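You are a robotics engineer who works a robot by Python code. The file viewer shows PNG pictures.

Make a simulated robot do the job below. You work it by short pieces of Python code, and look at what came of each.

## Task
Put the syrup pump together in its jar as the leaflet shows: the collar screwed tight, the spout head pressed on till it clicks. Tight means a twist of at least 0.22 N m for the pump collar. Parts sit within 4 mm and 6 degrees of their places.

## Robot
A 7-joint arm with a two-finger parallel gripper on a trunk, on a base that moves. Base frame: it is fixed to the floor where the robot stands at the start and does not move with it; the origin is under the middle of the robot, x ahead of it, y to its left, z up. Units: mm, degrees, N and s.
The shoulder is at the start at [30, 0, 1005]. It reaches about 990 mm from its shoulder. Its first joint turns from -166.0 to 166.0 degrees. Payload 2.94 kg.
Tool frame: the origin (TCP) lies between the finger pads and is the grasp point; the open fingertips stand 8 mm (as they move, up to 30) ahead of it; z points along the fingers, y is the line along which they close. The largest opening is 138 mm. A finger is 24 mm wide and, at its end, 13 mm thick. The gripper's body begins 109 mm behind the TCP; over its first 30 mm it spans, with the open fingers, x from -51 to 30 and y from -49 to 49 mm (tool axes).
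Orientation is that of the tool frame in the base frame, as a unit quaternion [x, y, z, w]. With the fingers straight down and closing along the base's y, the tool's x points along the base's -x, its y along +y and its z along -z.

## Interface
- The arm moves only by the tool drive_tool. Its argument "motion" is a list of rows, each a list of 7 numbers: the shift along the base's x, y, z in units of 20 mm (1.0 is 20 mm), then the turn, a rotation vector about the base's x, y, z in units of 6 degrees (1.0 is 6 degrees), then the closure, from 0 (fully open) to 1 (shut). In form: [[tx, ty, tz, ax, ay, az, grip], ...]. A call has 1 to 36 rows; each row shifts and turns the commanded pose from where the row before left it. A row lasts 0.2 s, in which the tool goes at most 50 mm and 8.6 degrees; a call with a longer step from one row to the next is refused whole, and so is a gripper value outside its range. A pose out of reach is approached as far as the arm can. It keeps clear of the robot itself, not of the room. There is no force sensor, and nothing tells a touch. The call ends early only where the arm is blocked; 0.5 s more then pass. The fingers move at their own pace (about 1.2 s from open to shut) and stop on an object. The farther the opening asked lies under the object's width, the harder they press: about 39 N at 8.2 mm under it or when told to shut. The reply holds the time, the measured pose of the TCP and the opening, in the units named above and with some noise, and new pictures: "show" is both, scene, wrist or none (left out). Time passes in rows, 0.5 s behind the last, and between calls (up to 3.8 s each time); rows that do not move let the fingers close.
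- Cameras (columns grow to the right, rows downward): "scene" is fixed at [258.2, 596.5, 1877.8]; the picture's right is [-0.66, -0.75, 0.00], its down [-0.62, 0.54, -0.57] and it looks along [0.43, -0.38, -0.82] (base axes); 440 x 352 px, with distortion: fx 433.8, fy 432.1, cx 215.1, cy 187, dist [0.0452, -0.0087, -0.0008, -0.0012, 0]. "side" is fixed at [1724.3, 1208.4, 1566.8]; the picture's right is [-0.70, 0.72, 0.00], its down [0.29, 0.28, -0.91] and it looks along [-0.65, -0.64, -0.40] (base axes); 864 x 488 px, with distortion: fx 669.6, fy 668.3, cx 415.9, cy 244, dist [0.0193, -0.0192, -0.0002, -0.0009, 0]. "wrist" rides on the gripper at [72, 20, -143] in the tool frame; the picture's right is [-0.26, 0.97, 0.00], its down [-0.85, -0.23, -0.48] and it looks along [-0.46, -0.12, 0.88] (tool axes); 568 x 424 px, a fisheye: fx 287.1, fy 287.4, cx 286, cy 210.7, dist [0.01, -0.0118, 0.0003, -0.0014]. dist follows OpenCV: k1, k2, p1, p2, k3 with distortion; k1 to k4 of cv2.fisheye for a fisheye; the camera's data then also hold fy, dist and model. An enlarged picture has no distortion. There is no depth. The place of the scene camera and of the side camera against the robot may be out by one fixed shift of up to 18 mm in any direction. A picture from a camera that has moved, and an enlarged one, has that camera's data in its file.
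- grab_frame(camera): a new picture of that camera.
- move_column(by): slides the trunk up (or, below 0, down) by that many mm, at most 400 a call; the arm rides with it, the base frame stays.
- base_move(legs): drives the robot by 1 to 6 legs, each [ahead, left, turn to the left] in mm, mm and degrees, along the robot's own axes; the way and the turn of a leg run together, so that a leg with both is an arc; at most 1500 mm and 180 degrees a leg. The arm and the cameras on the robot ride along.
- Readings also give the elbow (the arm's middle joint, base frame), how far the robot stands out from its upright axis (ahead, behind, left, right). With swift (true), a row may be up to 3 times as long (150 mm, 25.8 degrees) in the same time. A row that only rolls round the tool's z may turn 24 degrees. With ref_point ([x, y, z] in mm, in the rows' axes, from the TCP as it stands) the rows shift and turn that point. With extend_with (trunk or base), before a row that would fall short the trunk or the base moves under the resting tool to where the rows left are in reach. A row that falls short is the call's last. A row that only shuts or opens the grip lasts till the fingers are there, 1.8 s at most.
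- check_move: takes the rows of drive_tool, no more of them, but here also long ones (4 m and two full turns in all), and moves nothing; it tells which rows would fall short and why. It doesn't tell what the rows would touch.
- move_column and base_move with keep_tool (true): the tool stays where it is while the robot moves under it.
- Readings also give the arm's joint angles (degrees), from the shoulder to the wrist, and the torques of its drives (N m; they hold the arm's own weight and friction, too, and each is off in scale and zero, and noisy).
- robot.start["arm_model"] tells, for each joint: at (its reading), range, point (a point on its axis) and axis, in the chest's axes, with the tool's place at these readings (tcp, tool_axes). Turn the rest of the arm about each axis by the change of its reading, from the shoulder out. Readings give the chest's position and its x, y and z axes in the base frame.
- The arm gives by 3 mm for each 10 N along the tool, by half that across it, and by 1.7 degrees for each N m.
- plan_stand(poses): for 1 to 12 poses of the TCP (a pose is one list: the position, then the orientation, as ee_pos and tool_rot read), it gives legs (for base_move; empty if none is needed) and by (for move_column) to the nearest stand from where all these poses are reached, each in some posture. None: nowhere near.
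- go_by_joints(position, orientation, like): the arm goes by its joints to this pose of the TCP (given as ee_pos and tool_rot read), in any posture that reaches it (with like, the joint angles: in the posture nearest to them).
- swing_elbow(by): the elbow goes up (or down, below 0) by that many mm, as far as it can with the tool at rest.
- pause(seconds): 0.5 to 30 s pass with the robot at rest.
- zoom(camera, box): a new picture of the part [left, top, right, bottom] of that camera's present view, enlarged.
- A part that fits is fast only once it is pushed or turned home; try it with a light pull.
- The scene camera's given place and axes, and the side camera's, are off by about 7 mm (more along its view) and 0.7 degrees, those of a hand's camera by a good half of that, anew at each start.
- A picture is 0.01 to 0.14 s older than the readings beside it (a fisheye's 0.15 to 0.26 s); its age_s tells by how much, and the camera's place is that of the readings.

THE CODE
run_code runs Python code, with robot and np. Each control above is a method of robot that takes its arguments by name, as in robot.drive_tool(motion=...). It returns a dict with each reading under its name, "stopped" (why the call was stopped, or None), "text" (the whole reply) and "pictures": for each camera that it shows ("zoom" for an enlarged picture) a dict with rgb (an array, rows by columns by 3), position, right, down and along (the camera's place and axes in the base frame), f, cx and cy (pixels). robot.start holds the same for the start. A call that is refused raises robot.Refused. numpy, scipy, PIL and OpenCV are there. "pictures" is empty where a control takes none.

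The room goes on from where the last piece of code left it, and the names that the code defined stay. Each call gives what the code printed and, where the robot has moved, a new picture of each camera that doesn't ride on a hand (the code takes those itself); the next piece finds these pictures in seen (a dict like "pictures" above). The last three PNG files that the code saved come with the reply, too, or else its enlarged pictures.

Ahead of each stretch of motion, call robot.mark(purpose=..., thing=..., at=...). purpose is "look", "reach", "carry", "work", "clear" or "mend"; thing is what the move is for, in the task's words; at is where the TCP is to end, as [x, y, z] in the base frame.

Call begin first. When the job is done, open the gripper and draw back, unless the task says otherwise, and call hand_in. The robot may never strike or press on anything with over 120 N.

Request:
begin()

```text
The code runs in /workdir/runs/start0.
clock: 0.0
ee_pos: [417.2, -0.6, 1242.6]
tool_rot: [0.0, 1.0, 0.0, 0.0]
width: 138.0
joint angles: [-12.2, 6.1, -14.4, 63.5, 1.6, 110.6, -1.6]
joint torques: [0.09, -10.2, 0.75, -6.48, 0.02, 0.02, 0.06]
elbow: [99.5, 7.8, 1359.9]
trunk travel left (down, up): [-225.0, 229.0]
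robot x, y, heading: [-4.3, 1.6, -0.0]
stands out: [468.0, 283.0, 283.0, 283.0]
chest position: [-0.1, -0.8, 1004.3]
chest axes: [[1.0, 0.0, 0.0], [0.0, 1.0, 0.0], [0.0, 0.0, 1.0]]
at 0 s; pictures: scene, side
```

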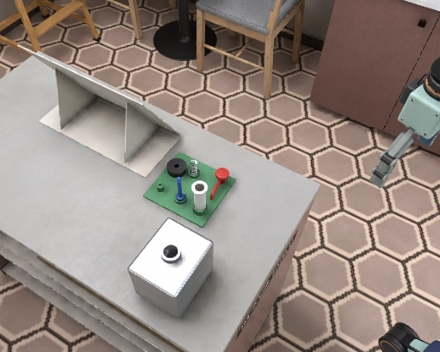

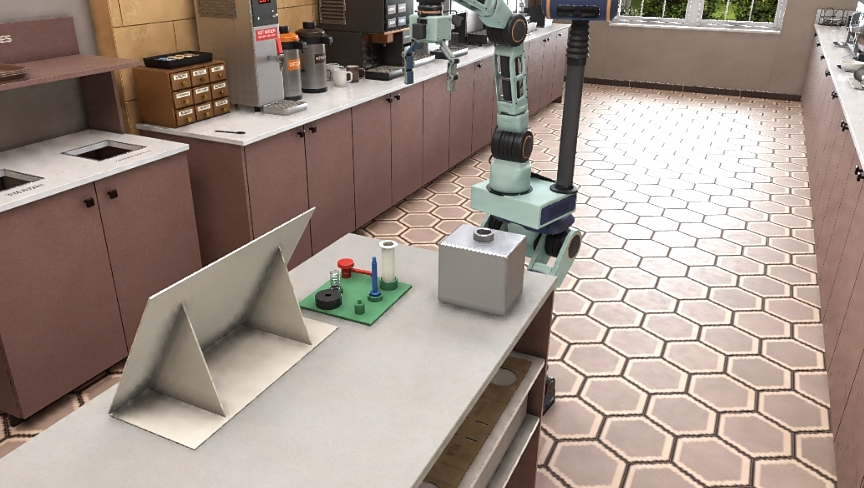

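```python
from PIL import Image
import json
def save(p,name,scale=1):
    im=Image.fromarray(p['rgb'])
    if scale!=1: im=im.resize((int(im.width*scale),int(im.height*scale)),Image.LANCZOS)
    im.save(name)
print({k:(v if k!='pictures' else list(v)) for k,v in robot.start.items()})
for k,p in robot.start['pictures'].items():
    print(k,{a:b for a,b in p.items() if a!='rgb'})
w=robot.grab_frame(camera='wrist')
print(w['text'])
save(w['pictures']['wrist'],'w0.png',2)
z1=robot.zoom(camera='scene',box=[135,140,245,230]);save(z1['pictures']['zoom'],'z1.png')
z2=robot.zoom(camera='side',box=[295,225,425,330]);save(z2['pictures']['zoom'],'z2.png')
print({a:b for a,b in z1['pictures']['zoom'].items() if a!='rgb'},z1['pictures']['zoom']['rgb'].shape)
```

```text
{'stopped': None, 'text': 'clock: 0.0\nee_pos: [417.2, -0.6, 1242.6]\ntool_rot: [0.0, 1.0, 0.0, 0.0]\nwidth: 138.0\njoint angles: [-12.2, 6.1, -14.4, 63.5, 1.6, 110.6, -1.6]\njoint torques: [0.09, -10.2, 0.75, -6.48, 0.02, 0.02, 0.06]\nelbow: [99.5, 7.8, 1359.9]\ntrunk travel left (down, up): [-225.0, 229.0]\nrobot x, y, heading: [-4.3, 1.6, -0.0]\nstands out: [468.0, 283.0, 283.0, 283.0]\nchest position: [-0.1, -0.8, 1004.3]\nchest axes: [[1.0, 0.0, 0.0], [0.0, 1.0, 0.0], [0.0, 0.0, 1.0]]', 'clock': 0.0, 'ee_pos': [417.2, -0.6, 1242.6], 'tool_rot': [0.0, 1.0, 0.0, 0.0], 'width': 138.0, 'joint angles': [-12.2, 6.1, -14.4, 63.5, 1.6, 110.6, -1.6], 'joint torques': [0.09, -10.2, 0.75, -6.48, 0.02, 0.02, 0.06], 'elbow': [99.5, 7.8, 1359.9], 'trunk travel left (down, up)': [-225.0, 229.0], 'robot x, y, heading': [-4.3, 1.6, -0.0], 'stands out': [468.0, 283.0, 283.0, 283.0], 'chest position': [-0.1, -0.8, 1004.3], 'chest axes': [[1.0, 0.0, 0.0], [0.0, 1.0, 0.0], [0.0, 0.0, 1.0]], 'pictures': ['scene', 'wrist', 'side'], 'arm_model':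 {'at': [-12.2, 6.07, -14.42, 63.53, 1.61, 110.59, -1.58], 'range': [[-164.0, 164.0], [-84.0, 118.0], [-147.0, 147.0], [2.0, 147.0], [-164.0, 164.0], [-115.0, 115.0], [-172.0, 172.0]], 'point': [[30.0, 0.0, -140.0], [30.0, 0.0, 0.0], [41.2, 2.4, 107.4], [101.2, 6.7, 354.5], [194.0, 5.1, 425.9], [416.7, -1.1, 509.6], [416.7, -1.1, 439.6]], 'axis': [[0.0, 0.0, -1.0], [-0.2113, 0.9774, 0.0], [0.1033, 0.0223, 0.9944], [0.0375, 0.999, -0.0263], [0.9358, -0.0258, 0.3516], [0.0276, 0.9996, 0.0], [0.0, 0.0, -1.0]], 'slides': [False, False, False, False, False, False, False], 'tcp': [416.7, -1.1, 237.6], 'tool_axes': [[-1.0, 0.0001, 0.0], [0.0001, 1.0, 0.0], [0.0, 0.0, -1.0]]}}
scene {'position': array([ 258.2,  596.5, 1877.8]), 'right': array([-0.6589, -0.7522,  0.    ]), 'down': array([-0.6169,  0.5404, -0.5722]), 'along': array([ 0.4304, -0.377 , -0.8201]), 'f': 433.8, 'cx': 215.1, 'cy': 187.0, 'fy': 432.1, 'dist': array([ 0.0452, -0.0087, -0.0008, -0.0012,  0.    ]), 'model': 'radial', 'age_s': 0.024}
wrist {'position': array([ 343.8,   19.4, 1383.8]), 'right': array([2.600e-01, 9.657e-01, 6.000e-04]), 'down': array([ 0.8492, -0.2289,  0.476 ]), 'along': array([ 0.4598, -0.1233, -0.8794]), 'f': 287.1, 'cx': 286.0, 'cy': 210.7, 'fy': 287.4, 'dist': array([ 0.01  , -0.0118,  0.0003, -0.0014]), 'model': 'fisheye', 'age_s': 0.243}
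side {'position': array([1724.3, 1208.4, 1566.8]), 'right': array([-0.698 ,  0.7161,  0.    ]), 'down': array([ 0.2899,  0.2825, -0.9144]), 'along': array([-0.6548, -0.6382, -0.4048]), 'f': 669.6, 'cx': 415.9, 'cy': 244.0, 'fy': 668.3, 'dist': array([ 0.0193, -0.0192, -0.0002, -0.0009,  0.    ]), 'model': 'radial', 'age_s': 0.049}
taken
{'position': array([ 258.2,  596.5, 1877.8]), 'right': array([-0.6589, -0.7522,  0.    ]), 'down': array([-0.6169,  0.5404, -0.5722]), 'along': array([ 0.4304, -0.377 , -0.8201]), 'f': 1685.8, 'cx': 317.1, 'cy': 183.0, 'age_s': 0.024} (351, 440, 3)
at 0 s; pictures: w0.png, z1.png, z2.png
```

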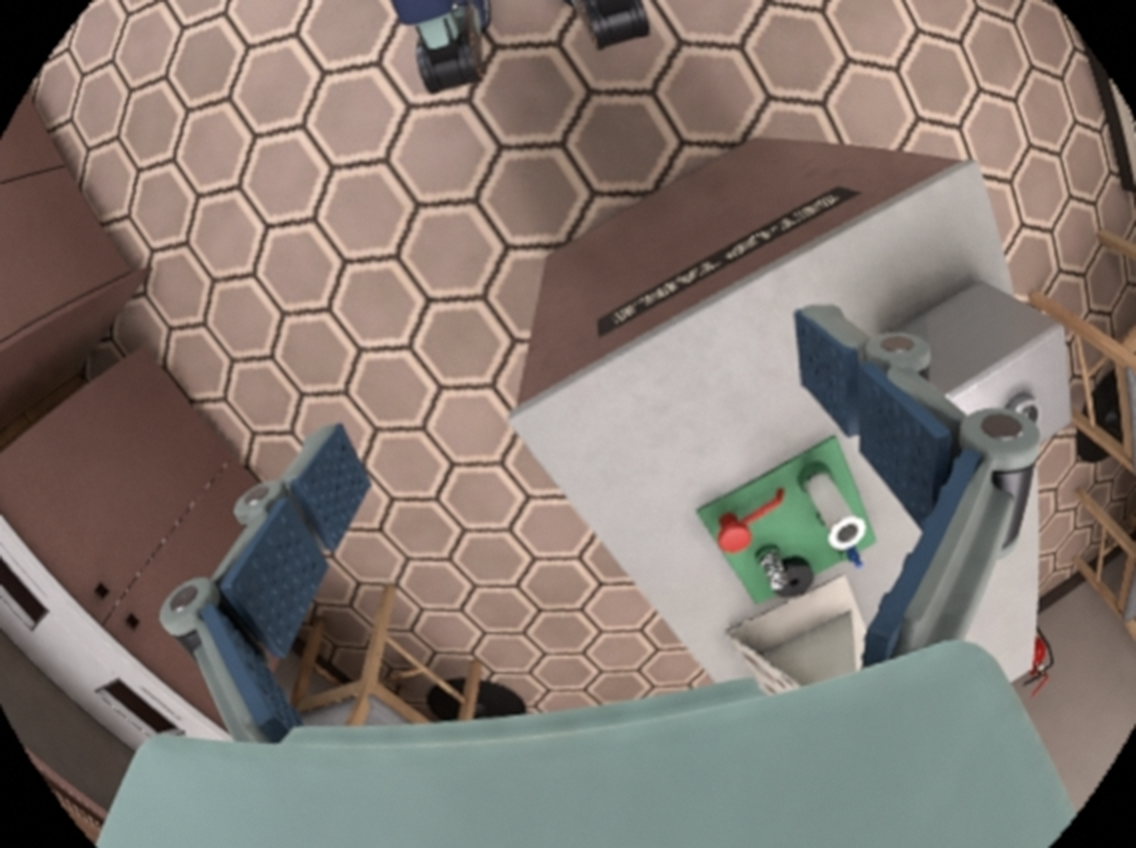

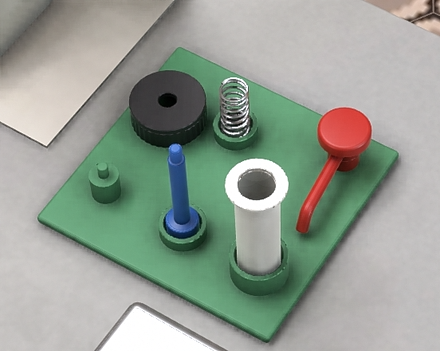

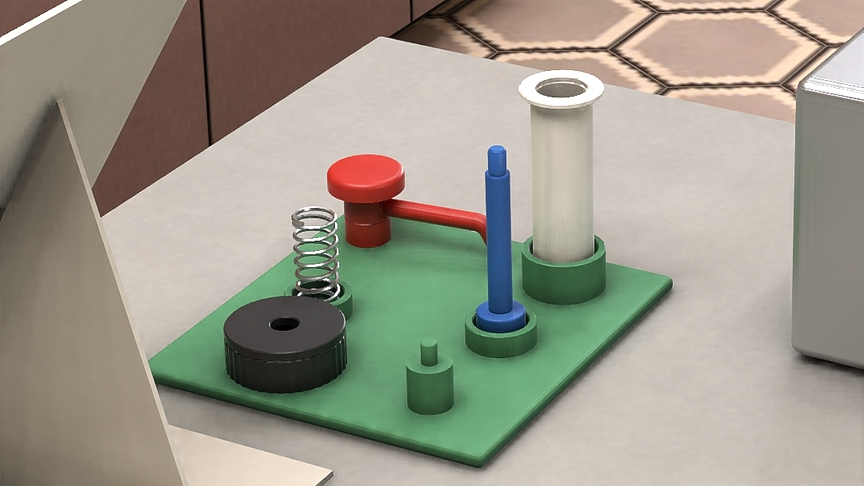

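```python
import cv2
from scipy.spatial.transform import Rotation as Rot
def ray(p,uv):
    u,v=uv
    fx=p['f'];fy=p.get('fy',fx)
    K=np.array([[fx,0,p['cx']],[0,fy,p['cy']],[0,0,1.]])
    pts=np.array([[[u,v]]],float)
    m=p.get('model')
    if m=='fisheye': n=cv2.fisheye.undistortPoints(pts,K,np.array(p['dist'],float))[0,0]
    elif m=='radial': n=cv2.undistortPoints(pts,K,np.array(p['dist'],float))[0,0]
    else: n=np.array([(u-p['cx'])/fx,(v-p['cy'])/fy])
    d=n[0]*np.array(p['right'])+n[1]*np.array(p['down'])+np.array(p['along'])
    return np.array(p['position'],float),d/np.linalg.norm(d)
def proj(p,X):
    X=np.atleast_2d(np.array(X,float))-np.array(p['position'])
    c=np.stack([X@np.array(p['right']),X@np.array(p['down']),X@np.array(p['along'])],1)
    fx=p['f'];fy=p.get('fy',fx)
    K=np.array([[fx,0,p['cx']],[0,fy,p['cy']],[0,0,1.]])
    m=p.get('model')
    if m=='fisheye': r=cv2.fisheye.projectPoints(c[None],np.zeros(3),np.zeros(3),K,np.array(p['dist'],float))[0][0]
    elif m=='radial': r=cv2.projectPoints(c,np.zeros(3),np.zeros(3),K,np.array(p['dist'],float))[0][:,0]
    else: r=np.stack([c[:,0]/c[:,2]*fx+p['cx'],c[:,1]/c[:,2]*fy+p['cy']],1)
    return r
def tri(*obs):
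    A=np.zeros((3,3));b=np.zeros(3);rs=[]
    for p,uv in obs:
        o,d=ray(p,uv);M=np.eye(3)-np.outer(d,d);A+=M;b+=M@o;rs.append((o,M))
    X=np.linalg.solve(A,b)
    return X.round(1),[round(float(np.linalg.norm(M@(X-o))),1) for o,M in rs]
def onz(p,uv,z):
    o,d=ray(p,uv);return (o+d*(z-o[2])/d[2]).round(1)
Z1=z1['pictures']['zoom'];Z2=z2['pictures']['zoom'];W0=w['pictures']['wrist']
S0=robot.start['pictures']['scene'];D0=robot.start['pictures']['side']
for n,a,b in [('tube top',(256,183),(561,88)),('piston top',(176,148),(497,149)),('spring top',(234,86),(315,215)),('collar top',(167,100),(285,324)),('head top',(344,127),(366,169)),('peg',(103,166),(429,343)),('tray c1',(38,217),(481,460)),('tray c2',(268,338),(672,280)),('tray c3',(178,48),(149,366))]:
    print(n,tri((Z1,a),(Z2,b)))
z3=robot.zoom(camera='scene',box=[120,210,230,320]);Z3=z3['pictures']['zoom'];save(Z3,'z3.png',2)
z4=robot.zoom(camera='side',box=[420,210,545,320]);Z4=z4['pictures']['zoom'];save(Z4,'z4.png')
z5=robot.zoom(camera='scene',box=[10,30,200,185]);Z5=z5['pictures']['zoom'];save(Z5,'z5.png',2)
```

```text
tube top (array([774.1, 198. , 951. ]), [3.5, 3.5])
piston top (array([835.6, 218.3, 945.4]), [3.2, 3.2])
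spring top (array([880.3, 132.6, 897.7]), [2.0, 2.0])
collar top (array([924.7, 163.2, 865.4]), [3.1, 3.1])
head top (array([808.4,  87. , 881.8]), [3.6, 3.6])
peg (array([901.1, 240.5, 875.3]), [3.1, 3.1])
tray c1 (array([917.2, 292.7, 841.4]), [3.0, 3.0])
tray c2 (array([728.1, 229.4, 839.6]), [4.0, 4.0])
tray c3 (array([972.7, 116.6, 844.4]), [1.9, 1.9])
at 0 s; pictures: z3.png, z4.png, z5.png
```

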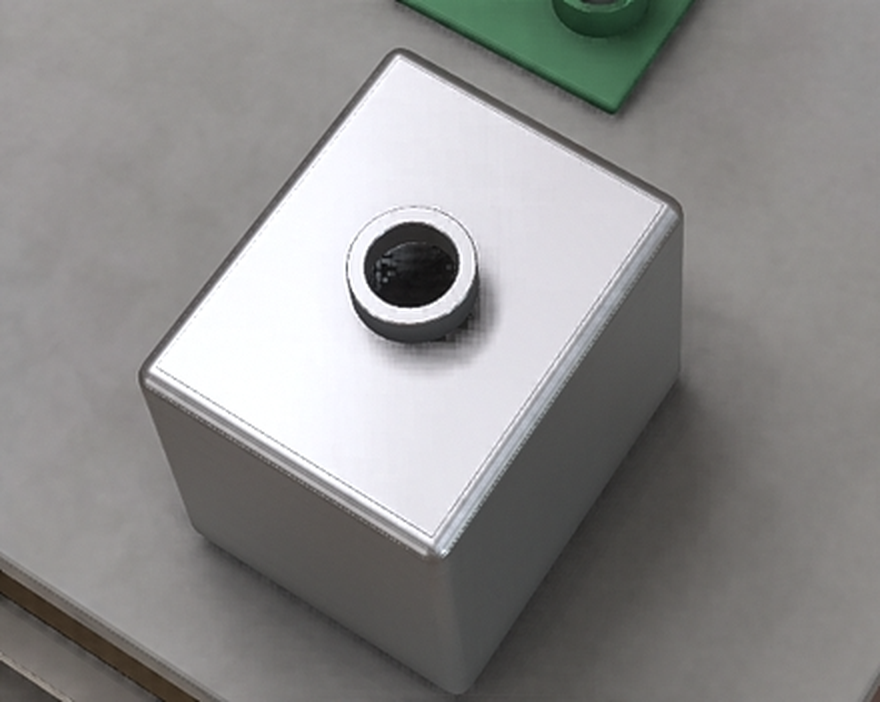

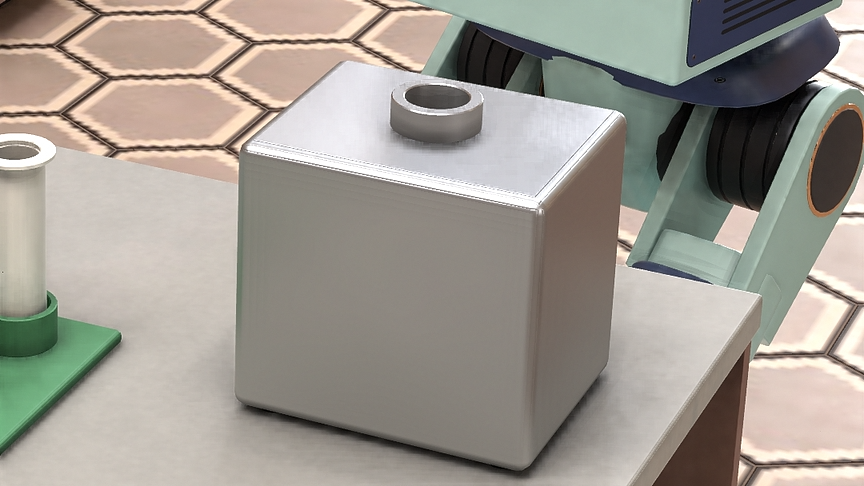

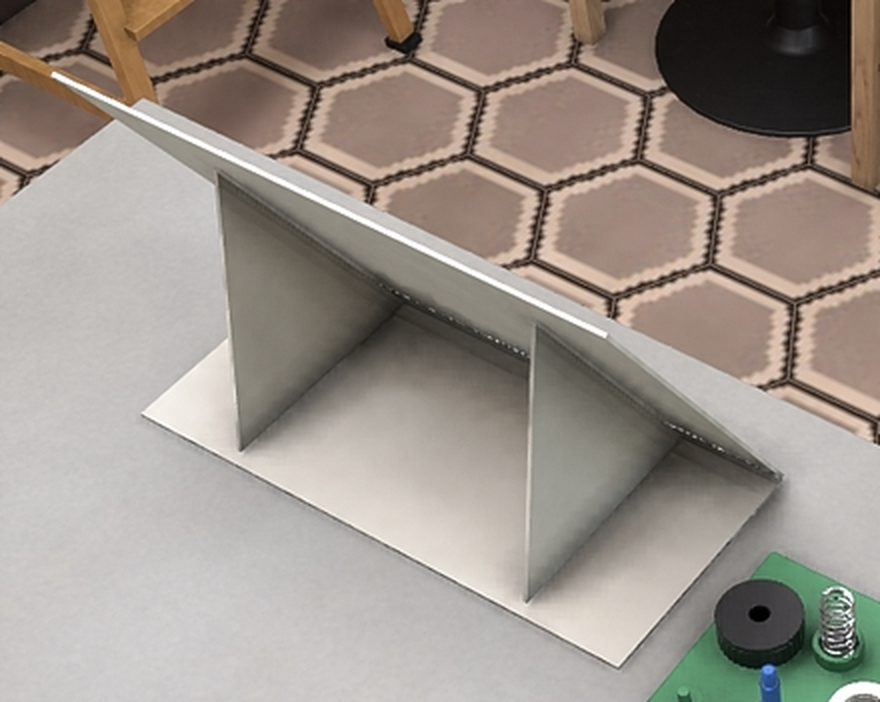

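```python
print('neck',tri((Z3,(206,132)),(Z4,(437,96))))
print('jar corners',tri((Z3,(200,25)),(Z4,(242,147))),tri((Z3,(71,187)),(Z4,(541,208))),tri((Z3,(218,277)),(Z4,(624,113))),tri((Z3,(340,102)),(Z4,(343,62))))
print('leaf top near',tri((Z5,(303.5,167)),(D0,(314,208))),'far',tri((Z5,(26,37.5)),(D0,(149,298))))
print('base corners',tri((Z5,(310,333)),(D0,(338,326))),tri((Z5,(71,207)),(D0,(195,449))), onz(Z5,(391,239),838),onz(D0,(109,414),838))
print('counter corner',tri((S0,(320,185)),(D0,(349,234))),onz(D0,(556,277),835),onz(S0,(32,57),835), onz(S0,(230,347),835))
print(onz(W0,(256,208),835),onz(W0,(488,81),835))
print('wrist',tri((W0,(423.5,266)),(Z1,(256,183))),tri((W0,(423.5,266)),(Z2,(561,88))),tri((W0,(367,268)),(Z1,(344,127))),tri((W0,(367,268)),(Z2,(366,169))))
z=robot.zoom(camera='wrist',box=[340,210,450,350]);save(z['pictures']['zoom'],'z6.png',2)
```

```text
neck (array([655.4, 378.7, 998.6]), [4.7, 4.7])
jar corners (array([737.5, 323. , 979.7]), [4.4, 4.4]) (array([692. , 471.6, 980.3]), [4.6, 4.6]) (array([572.9, 434.1, 980.8]), [5.2, 5.2]) (array([618.6, 286.1, 979.6]), [4.4, 4.4])
leaf top near (array([ 981. ,  205.6, 1097.9]), [1.2, 1.2]) far (array([1381.8,  336.6, 1104.4]), [1.1, 1.1])
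base corners (array([967.5, 247.1, 839.4]), [3.6, 3.6]) (array([1368.5,  377.2,  844. ]), [0.1, 0.1]) [1023.5   67.9  838. ] [1423.   185.5  838. ]
counter corner (array([ 613.8, -130.1,  828. ]), [5.6, 5.6]) [445.1 436.7 835. ] [1682.3  237.   835. ] [440.8 390.4 835. ]
[ 607.4 -118.7  835. ] [435.9 449.4 835. ]
wrist (array([768.7, 203.5, 956.9]), [0.3, 0.3]) (array([776.1, 202.1, 953.7]), [4.4, 4.4]) (array([804.3,  91.5, 881.5]), [1.6, 1.6]) (array([807. ,  88.4, 881.8]), [5.3, 5.3])
at 0 s; pictures: z6.png
```

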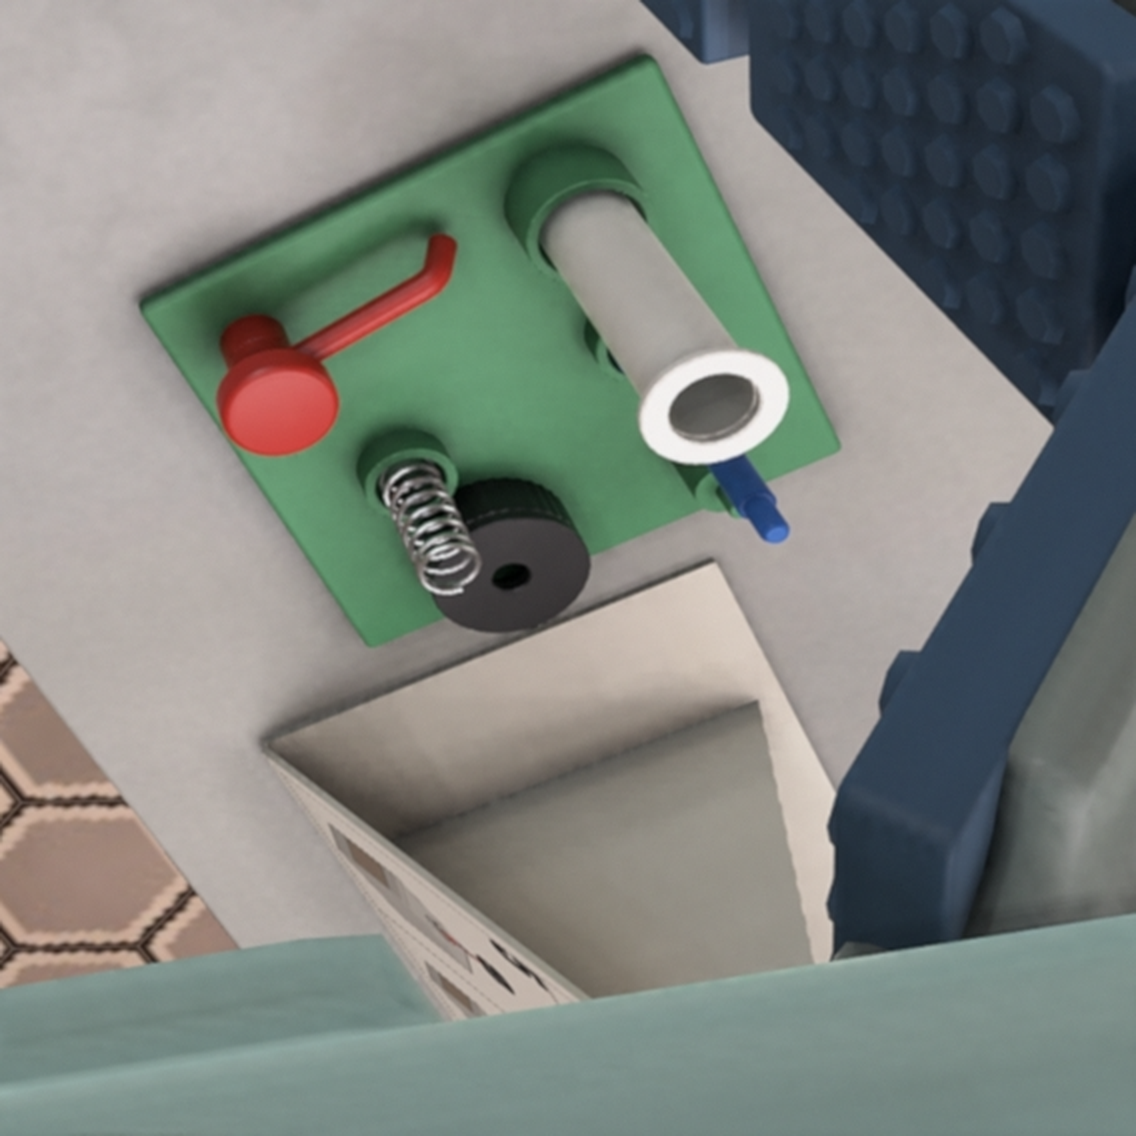

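```python
print('cabinet foot',onz(W0,(272,127),0),onz(W0,(378,70),0))
th=np.radians(16.7);E1=np.array([np.cos(th),np.sin(th),0]);E2=np.array([-np.sin(th),np.cos(th),0]);EZ=np.array([0,0,1.])
def toE(p): p=np.array(p,float);return np.array([p@E1,p@E2,p[2]]).round(1)
def frE(a,b,z): return a*E1+b*E2+z*EZ
for n,p in dict(c1=[607.4,-118.7,835],c2=[435.9,449.4,835],f1=onz(W0,(272,127),0),f2=onz(W0,(378,70),0),tube=[772,201,953],pist=[835.6,218.3,945],spr=[880,133,898],col=[925,163,865],head=[806,89,882],jar=[655,379,999],lt=[981,205.6,1098],lb=[1023,68,838],lt2=[1382,337,1104]).items(): print(n,toE(p))
def Rdown(yaw,tilt=0):
    # yaw: heading of the camera's forward side; tilt: fingers lean forward
    return Rot.from_euler('z',yaw,degrees=True)*Rot.from_euler('y',-tilt,degrees=True)*Rot.from_quat([0,1,0,0])
poses=[list(p)+list(Rdown(16.7).as_quat()) for p in ([772,201,975],[925,163,875],[925,163,1000],[655,379,1180],[655,379,1010],[806,89,900])]
r=robot.plan_stand(poses=poses);print(r['text'])
AM=robot.start['arm_model']
def fk(q):
    T=np.eye(4);pts=[]
    for i in range(7):
        a=np.array(AM['axis'][i]);a=a/np.linalg.norm(a);p=np.array(AM['point'][i])
        pts.append((T@np.r_[p,1])[:3])
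        R=Rot.from_rotvec(a*np.radians(q[i]-AM['at'][i])).as_matrix()
        M=np.eye(4);M[:3,:3]=R;M[:3,3]=p-R@p;T=T@M
    return (T@np.r_[AM['tcp'],1])[:3],T[:3,:3]@np.array(AM['tool_axes']).T,pts
for e in [2,10,20,30,40,50,63]:
    q=list(AM['at']);q[3]=e;print(e,np.linalg.norm(fk(q)[2][5]-fk(q)[2][1]))
```

```text
cabinet foot [ 604.  -120.3    0. ] [446.  446.7   0. ]
c1 [ 547.7 -288.2  835. ]
c2 [546.7 305.2 835. ]
f1 [ 544.  -288.8    0. ]
f2 [555.6 299.7   0. ]
tube [797.2 -29.3 953. ]
pist [863.1 -31.  945. ]
spr [ 881.1 -125.5  898. ]
col [ 932.8 -109.7  865. ]
head [ 797.6 -146.4  882. ]
jar [736.3 174.8 999. ]
lt [ 998.7  -85.  1098. ]
lb [ 999.4 -228.8  838. ]
lt2 [1420.6  -74.3 1104. ]
legs: [[300.0, -150.0, 0.0]]
by: 200.0
2 711.0837830559207
10 713.2625185573697
20 711.1006272917097
30 703.5279082036107
40 690.6020296078377
50 672.4214292490799
63 641.1633733836258
at 0 s; pictures: scene, side
```

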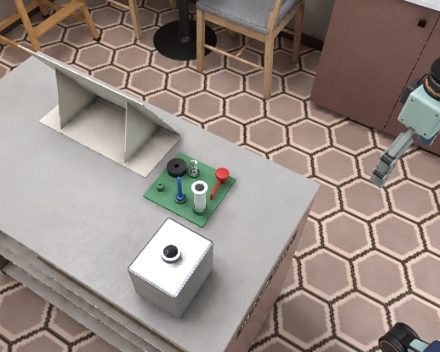

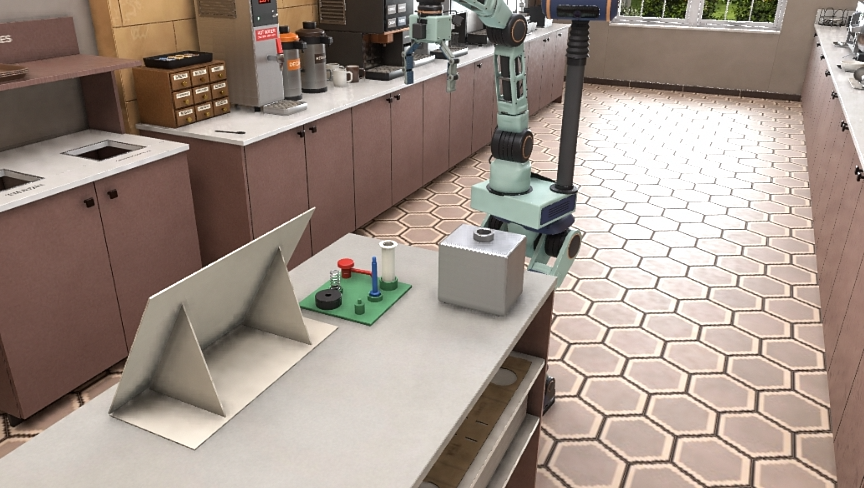

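```python
z=robot.zoom(camera='side',box=[360,0,520,100]);G1=z['pictures']['zoom'];save(G1,'g1.png',1.5)
z=robot.zoom(camera='scene',box=[340,40,440,200]);G2=z['pictures']['zoom'];save(G2,'g2.png',2)
z=robot.zoom(camera='side',box=[305,235,410,320]);G3=z['pictures']['zoom'];save(G3,'g3.png',1.7)
print(G1['rgb'].shape,G2['rgb'].shape,G3['rgb'].shape,G3['f'])
```

```text
(486, 864, 3) (351, 440, 3) (486, 864, 3) 3826.0
at 0 s; pictures: g1.png, g2.png, g3.png
```

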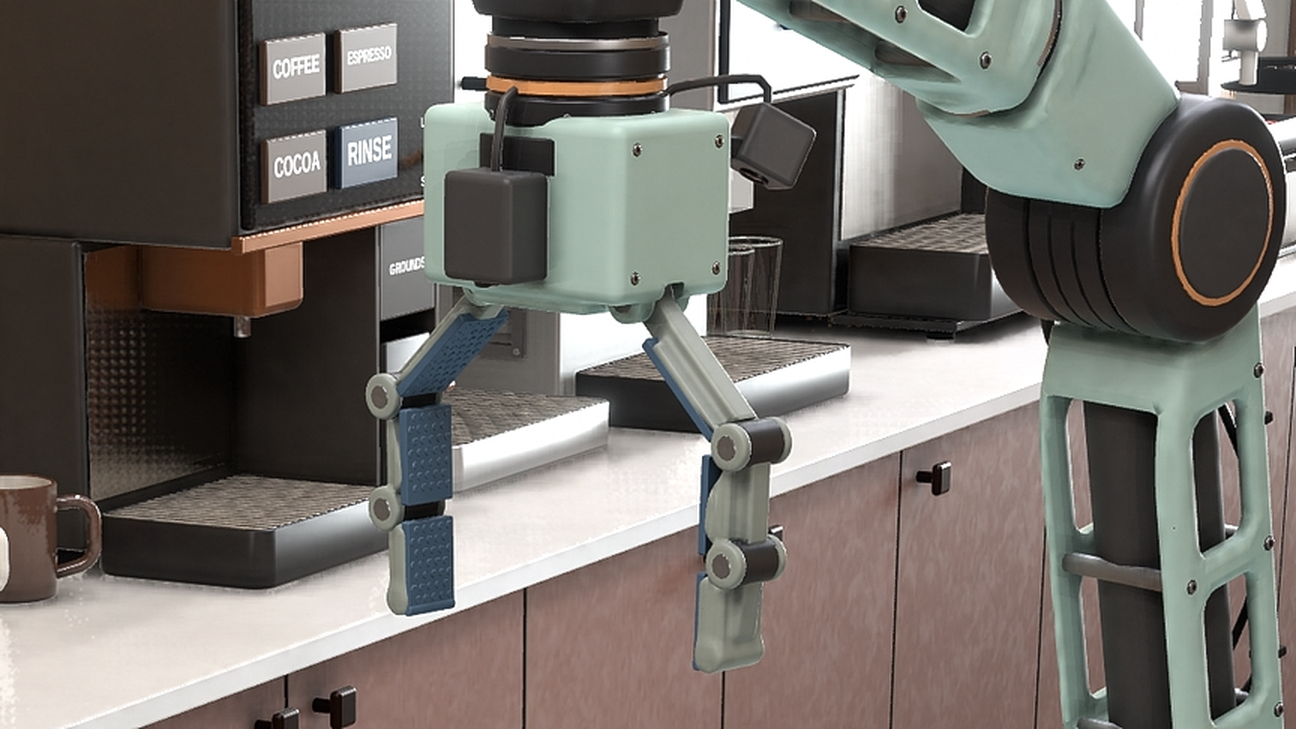

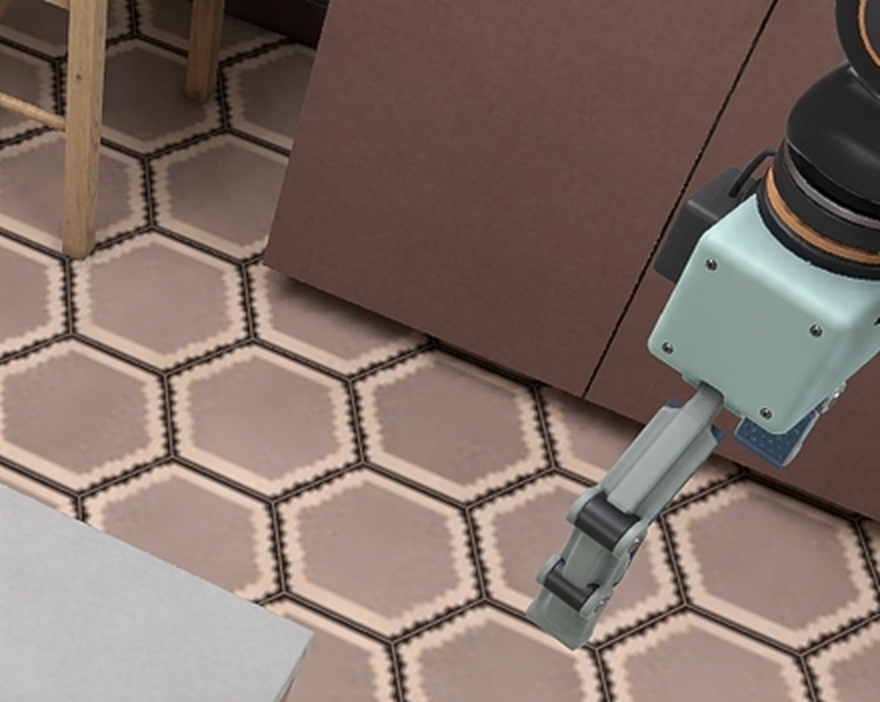

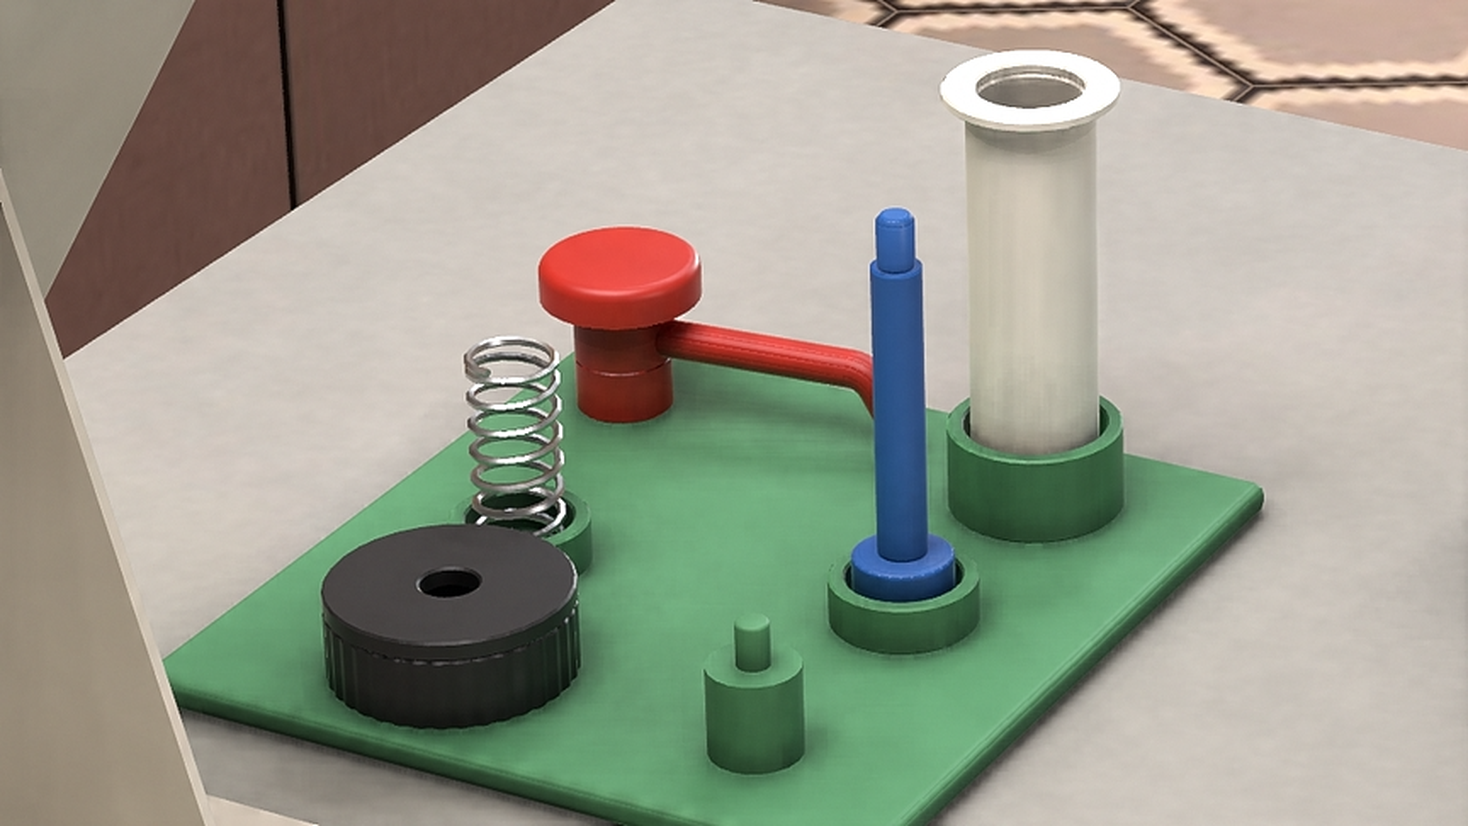

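```python
robot.mark(purpose="reach",thing="syrup pump parts",at=[645,130,1392])
r=robot.base_move(legs=[[245,-25,16.7]]);print(r['text'])
r=robot.move_column(by=150);print(r['text'])
w=robot.grab_frame(camera='wrist');W1=w['pictures']['wrist'];save(W1,'w1.png',2)
print({a:b for a,b in W1.items() if a!='rgb'})
```

```text
clock: 2.0
ee_pos: [644.7, 130.1, 1242.0]
tool_rot: [-0.144, 0.99, 0.001, 0.0]
width: 138.0
joint angles: [-12.2, 6.1, -14.4, 63.5, 1.6, 110.6, -1.6]
joint torques: [-0.01, -10.36, 0.78, -6.59, 0.04, 0.01, 0.01]
elbow: [339.4, 47.3, 1358.9]
trunk travel left (down, up): [-225.0, 229.0]
robot x, y, heading: [245.8, 10.2, 16.5]
stands out: [468.0, 283.0, 283.0, 283.0]
chest position: [245.1, 10.0, 1003.2]
chest axes: [[0.9582, 0.2861, -0.0001], [-0.2861, 0.9582, 0.0], [0.0001, 0.0, 1.0]]
clock: 4.4
ee_pos: [644.5, 129.1, 1390.7]
tool_rot: [-0.144, 0.99, 0.001, 0.0]
width: 138.0
joint angles: [-13.0, 6.0, -15.3, 63.8, 1.7, 110.4, -1.6]
joint torques: [0.46, -8.95, 0.59, -7.13, -0.05, 0.1, 0.01]
elbow: [337.9, 47.0, 1509.7]
trunk travel left (down, up): [-375.0, 79.0]
robot x, y, heading: [243.4, 11.4, 16.8]
stands out: [468.0, 283.0, 283.0, 283.0]
chest position: [245.9, 10.5, 1155.3]
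chest axes: [[0.9581, 0.2864, 0.0], [-0.2864, 0.9581, 0.0], [0.0, 0.0, 1.0]]
{'position': array([ 568.5,  126.8, 1533.1]), 'right': array([-0.0255,  0.9997, -0.    ]), 'down': array([0.8796, 0.0224, 0.4751]), 'along': array([ 0.475 ,  0.012 , -0.8799]), 'f': 287.1, 'cx': 286.0, 'cy': 210.7, 'fy': 287.4, 'dist': array([ 0.01  , -0.0118,  0.0003, -0.0014]), 'model': 'fisheye', 'age_s': 0.22}
at 4 s; pictures: scene, side, w1.png
```

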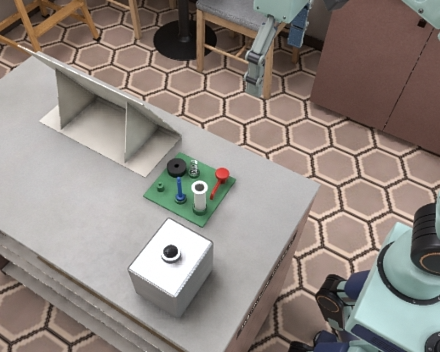

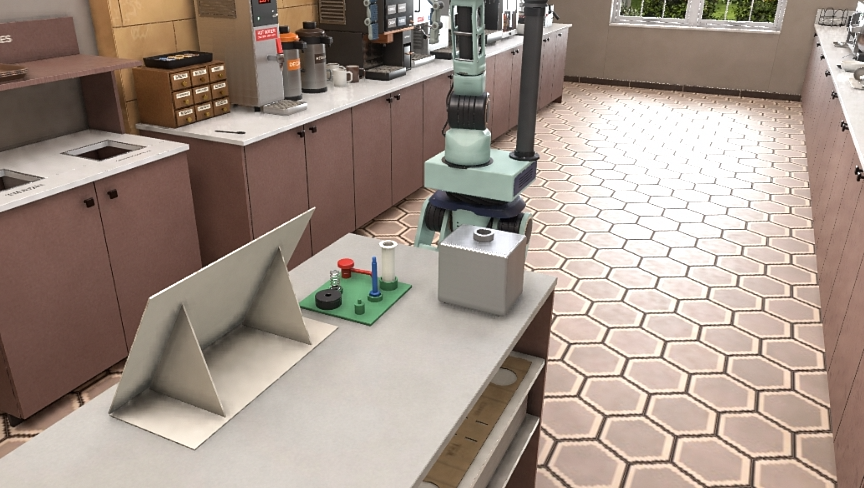

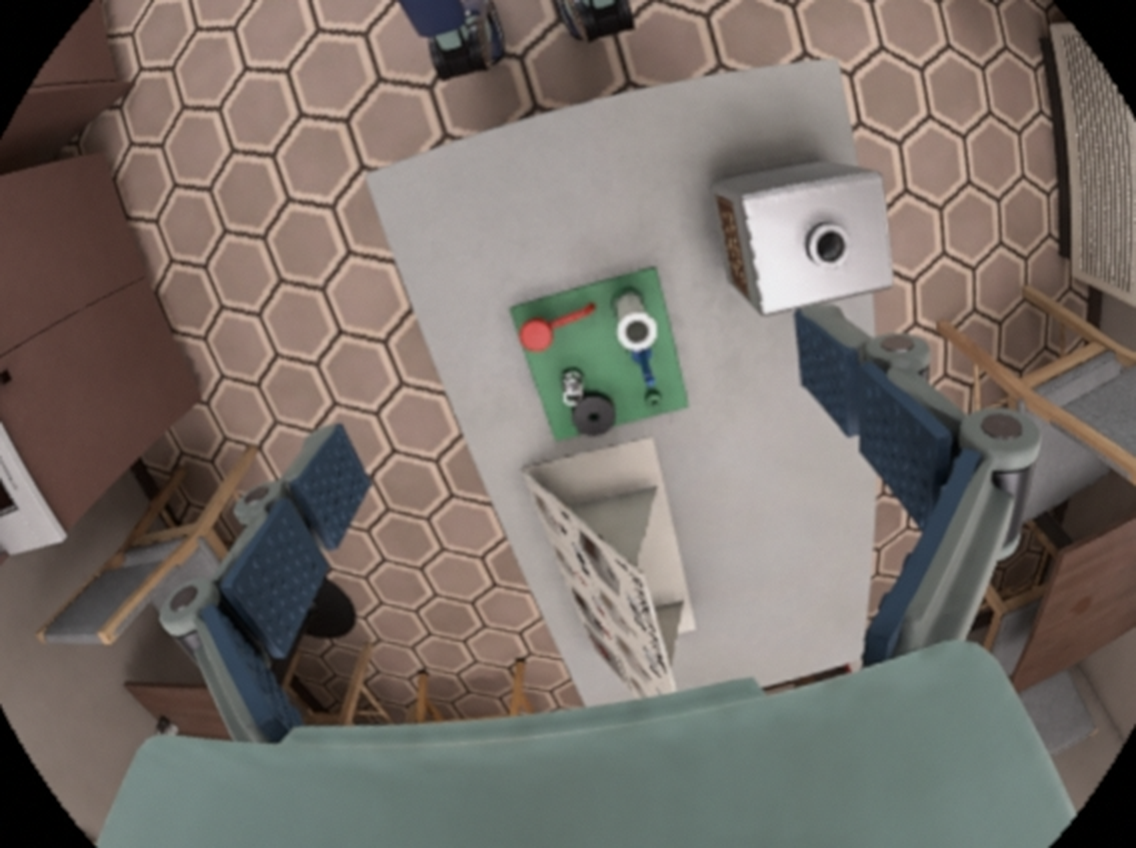

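```python
ZS={}
def zz(cam,box,name=None,scale=1):
    p=robot.zoom(camera=cam,box=[int(round(b)) for b in box])['pictures']['zoom']
    if name: ZS[name]=p;save(p,name+'.png',scale)
    return p
L1=zz('wrist',[255,225,350,355],'L1',2)
T1=zz('wrist',[250,125,350,225],'T1',2)
J1=zz('wrist',[350,75,450,165]);ZS['J1']=J1
def rectify(p,o,ex,ey,W,H,s=3):
    u,v=np.meshgrid(np.arange(0,W*s)/s,np.arange(0,H*s)/s)
    X=o+u[...,None]*ex+v[...,None]*ey
    uv=proj(p,X.reshape(-1,3)).reshape(u.shape+(2,)).astype(np.float32)
    return cv2.remap(p['rgb'],uv[...,0],uv[...,1],cv2.INTER_CUBIC)
LO=frE(1425,-82,1104);LEX=-E1;LEY=frE(0,-144,-260);LEY/=np.linalg.norm(LEY)
Image.fromarray(rectify(L1,LO-LEX*30-LEY*30,LEX,LEY,490,360,2.5)).rotate(0).transpose(Image.FLIP_LEFT_RIGHT).save('Lr.png')
print(L1['rgb'].shape,L1['f'])
```

```text
(568, 568, 3) 1117.2
at 4 s; pictures: L1.png, T1.png, Lr.png
```

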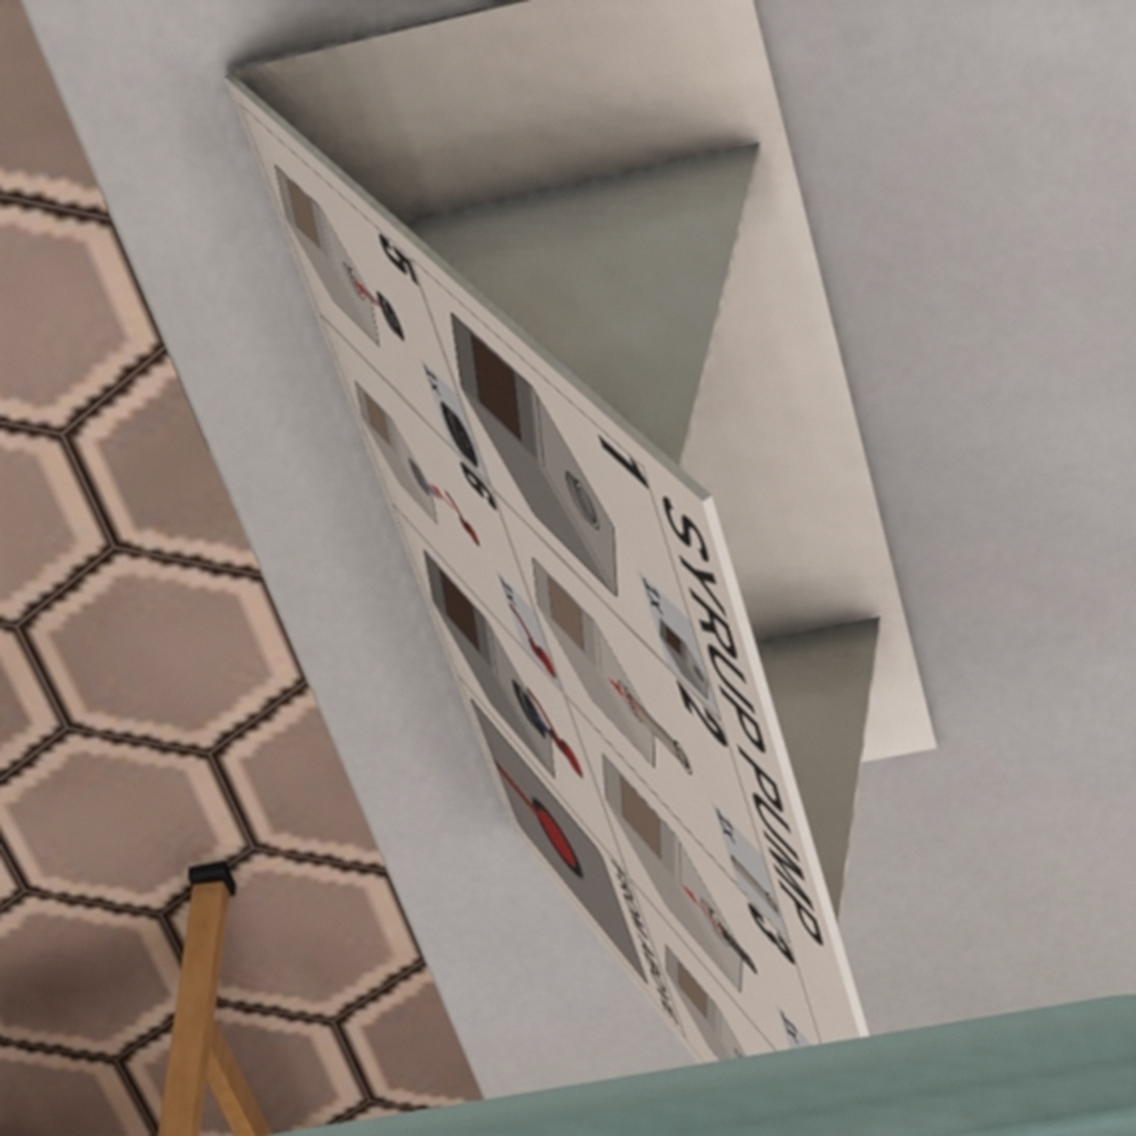

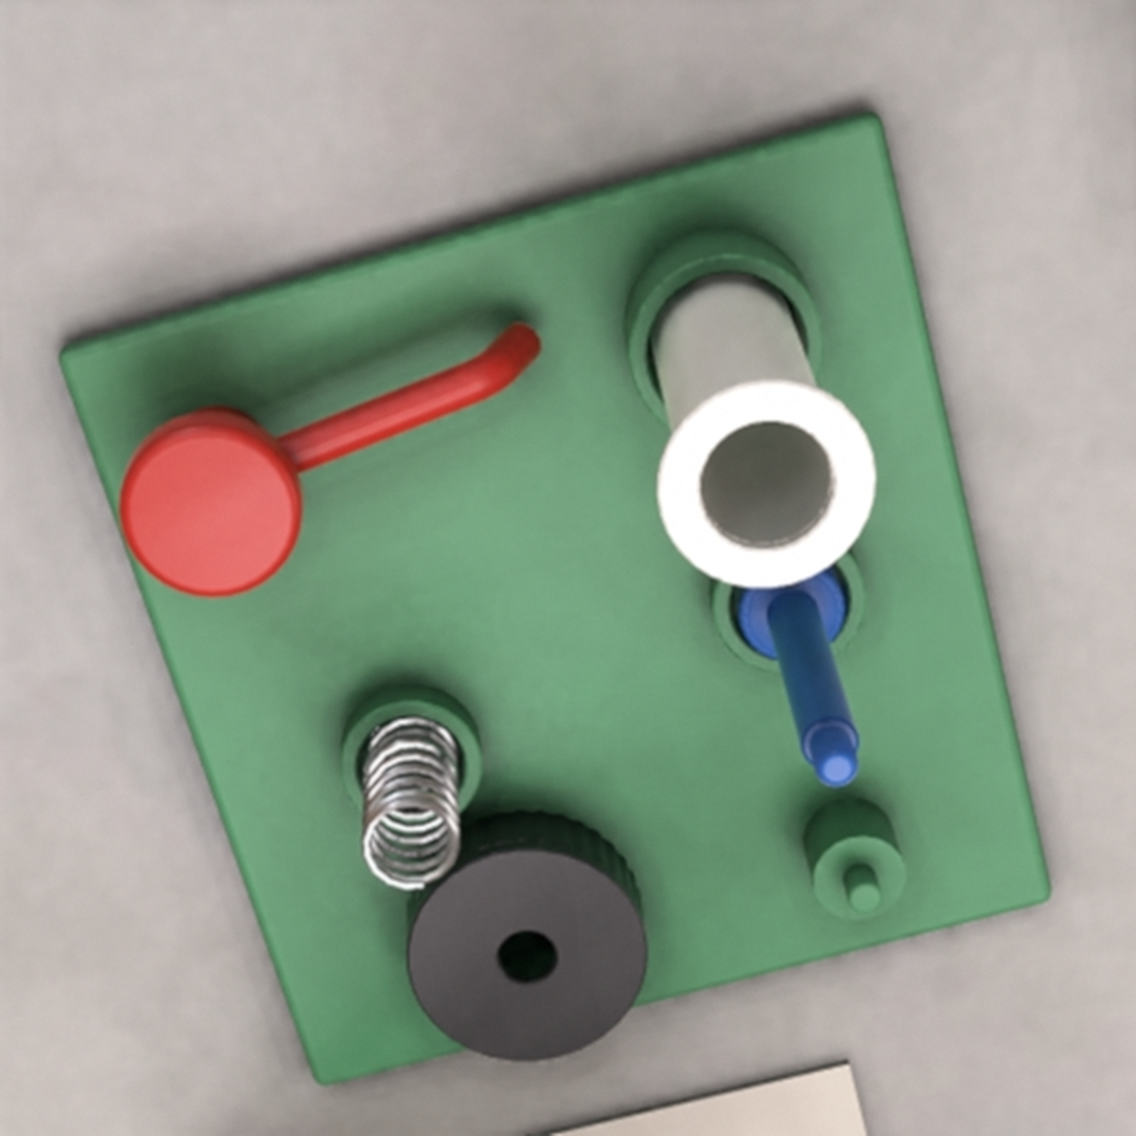

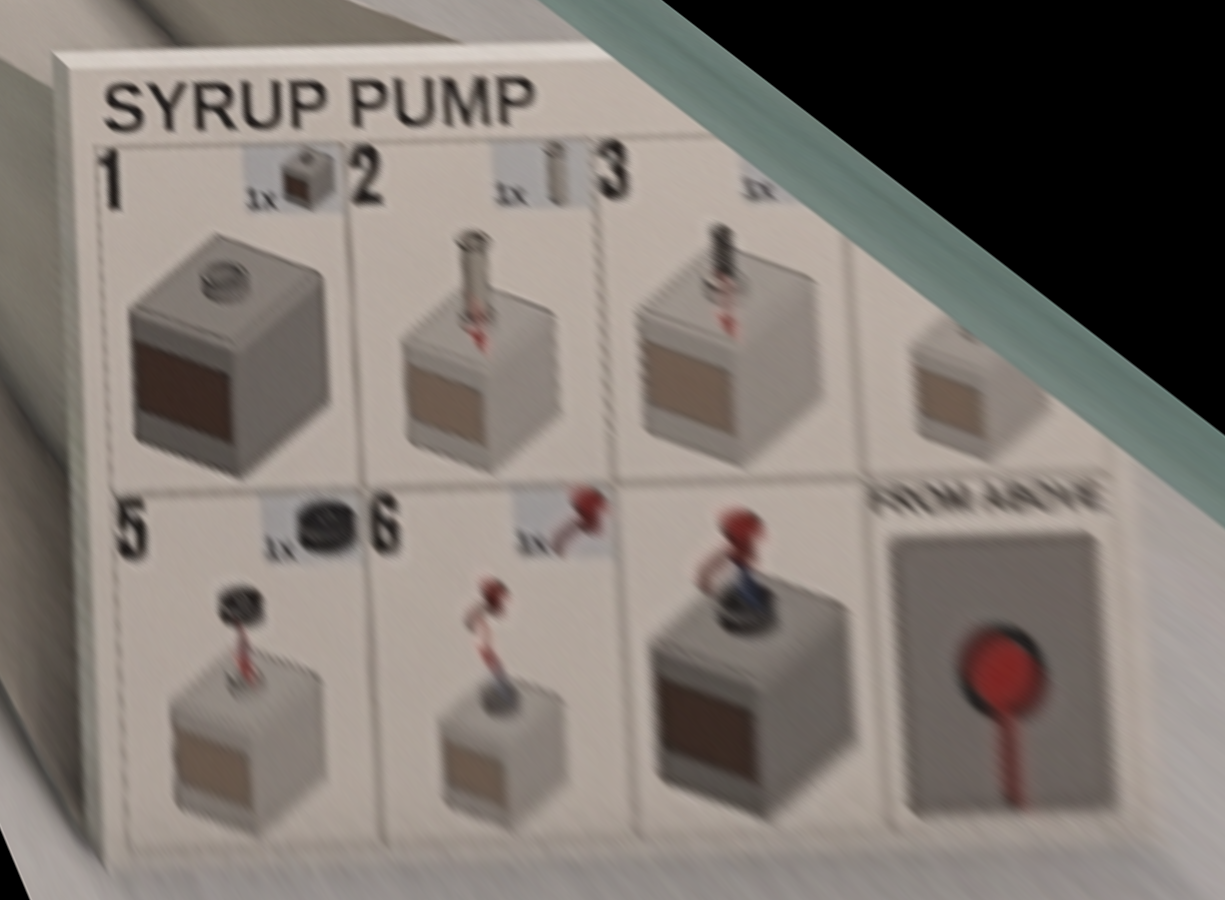

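```python
o=LO-LEX*30-LEY*30
def lpt(u,v): return o+LEX*(490-u/2.5)+LEY*(v/2.5)
def tile(u0,v0,u1,v1,s=4):
    c=proj(W1,[lpt(u0,v0),lpt(u1,v0),lpt(u0,v1),lpt(u1,v1)]);m=c.mean(0);h=max(np.ptp(c,axis=0).max()/2+3,24)
    p=zz('wrist',[m[0]-h,m[1]-h,m[0]+h,m[1]+h])
    return rectify(p,lpt(u0,v0),-LEX,LEY,int((u1-u0)/2.5),int((v1-v0)/2.5),s)
a=tile(590,130,1130,490);b=tile(620,480,1160,840)
Image.fromarray(np.vstack([a,b])).save('La.png')
a=tile(90,130,630,490);b=tile(100,480,640,840)
Image.fromarray(np.vstack([a,b])).save('Lb.png')
save(J1,'J1.png',2)
```

```text
at 4 s; pictures: La.png, Lb.png, J1.png
```

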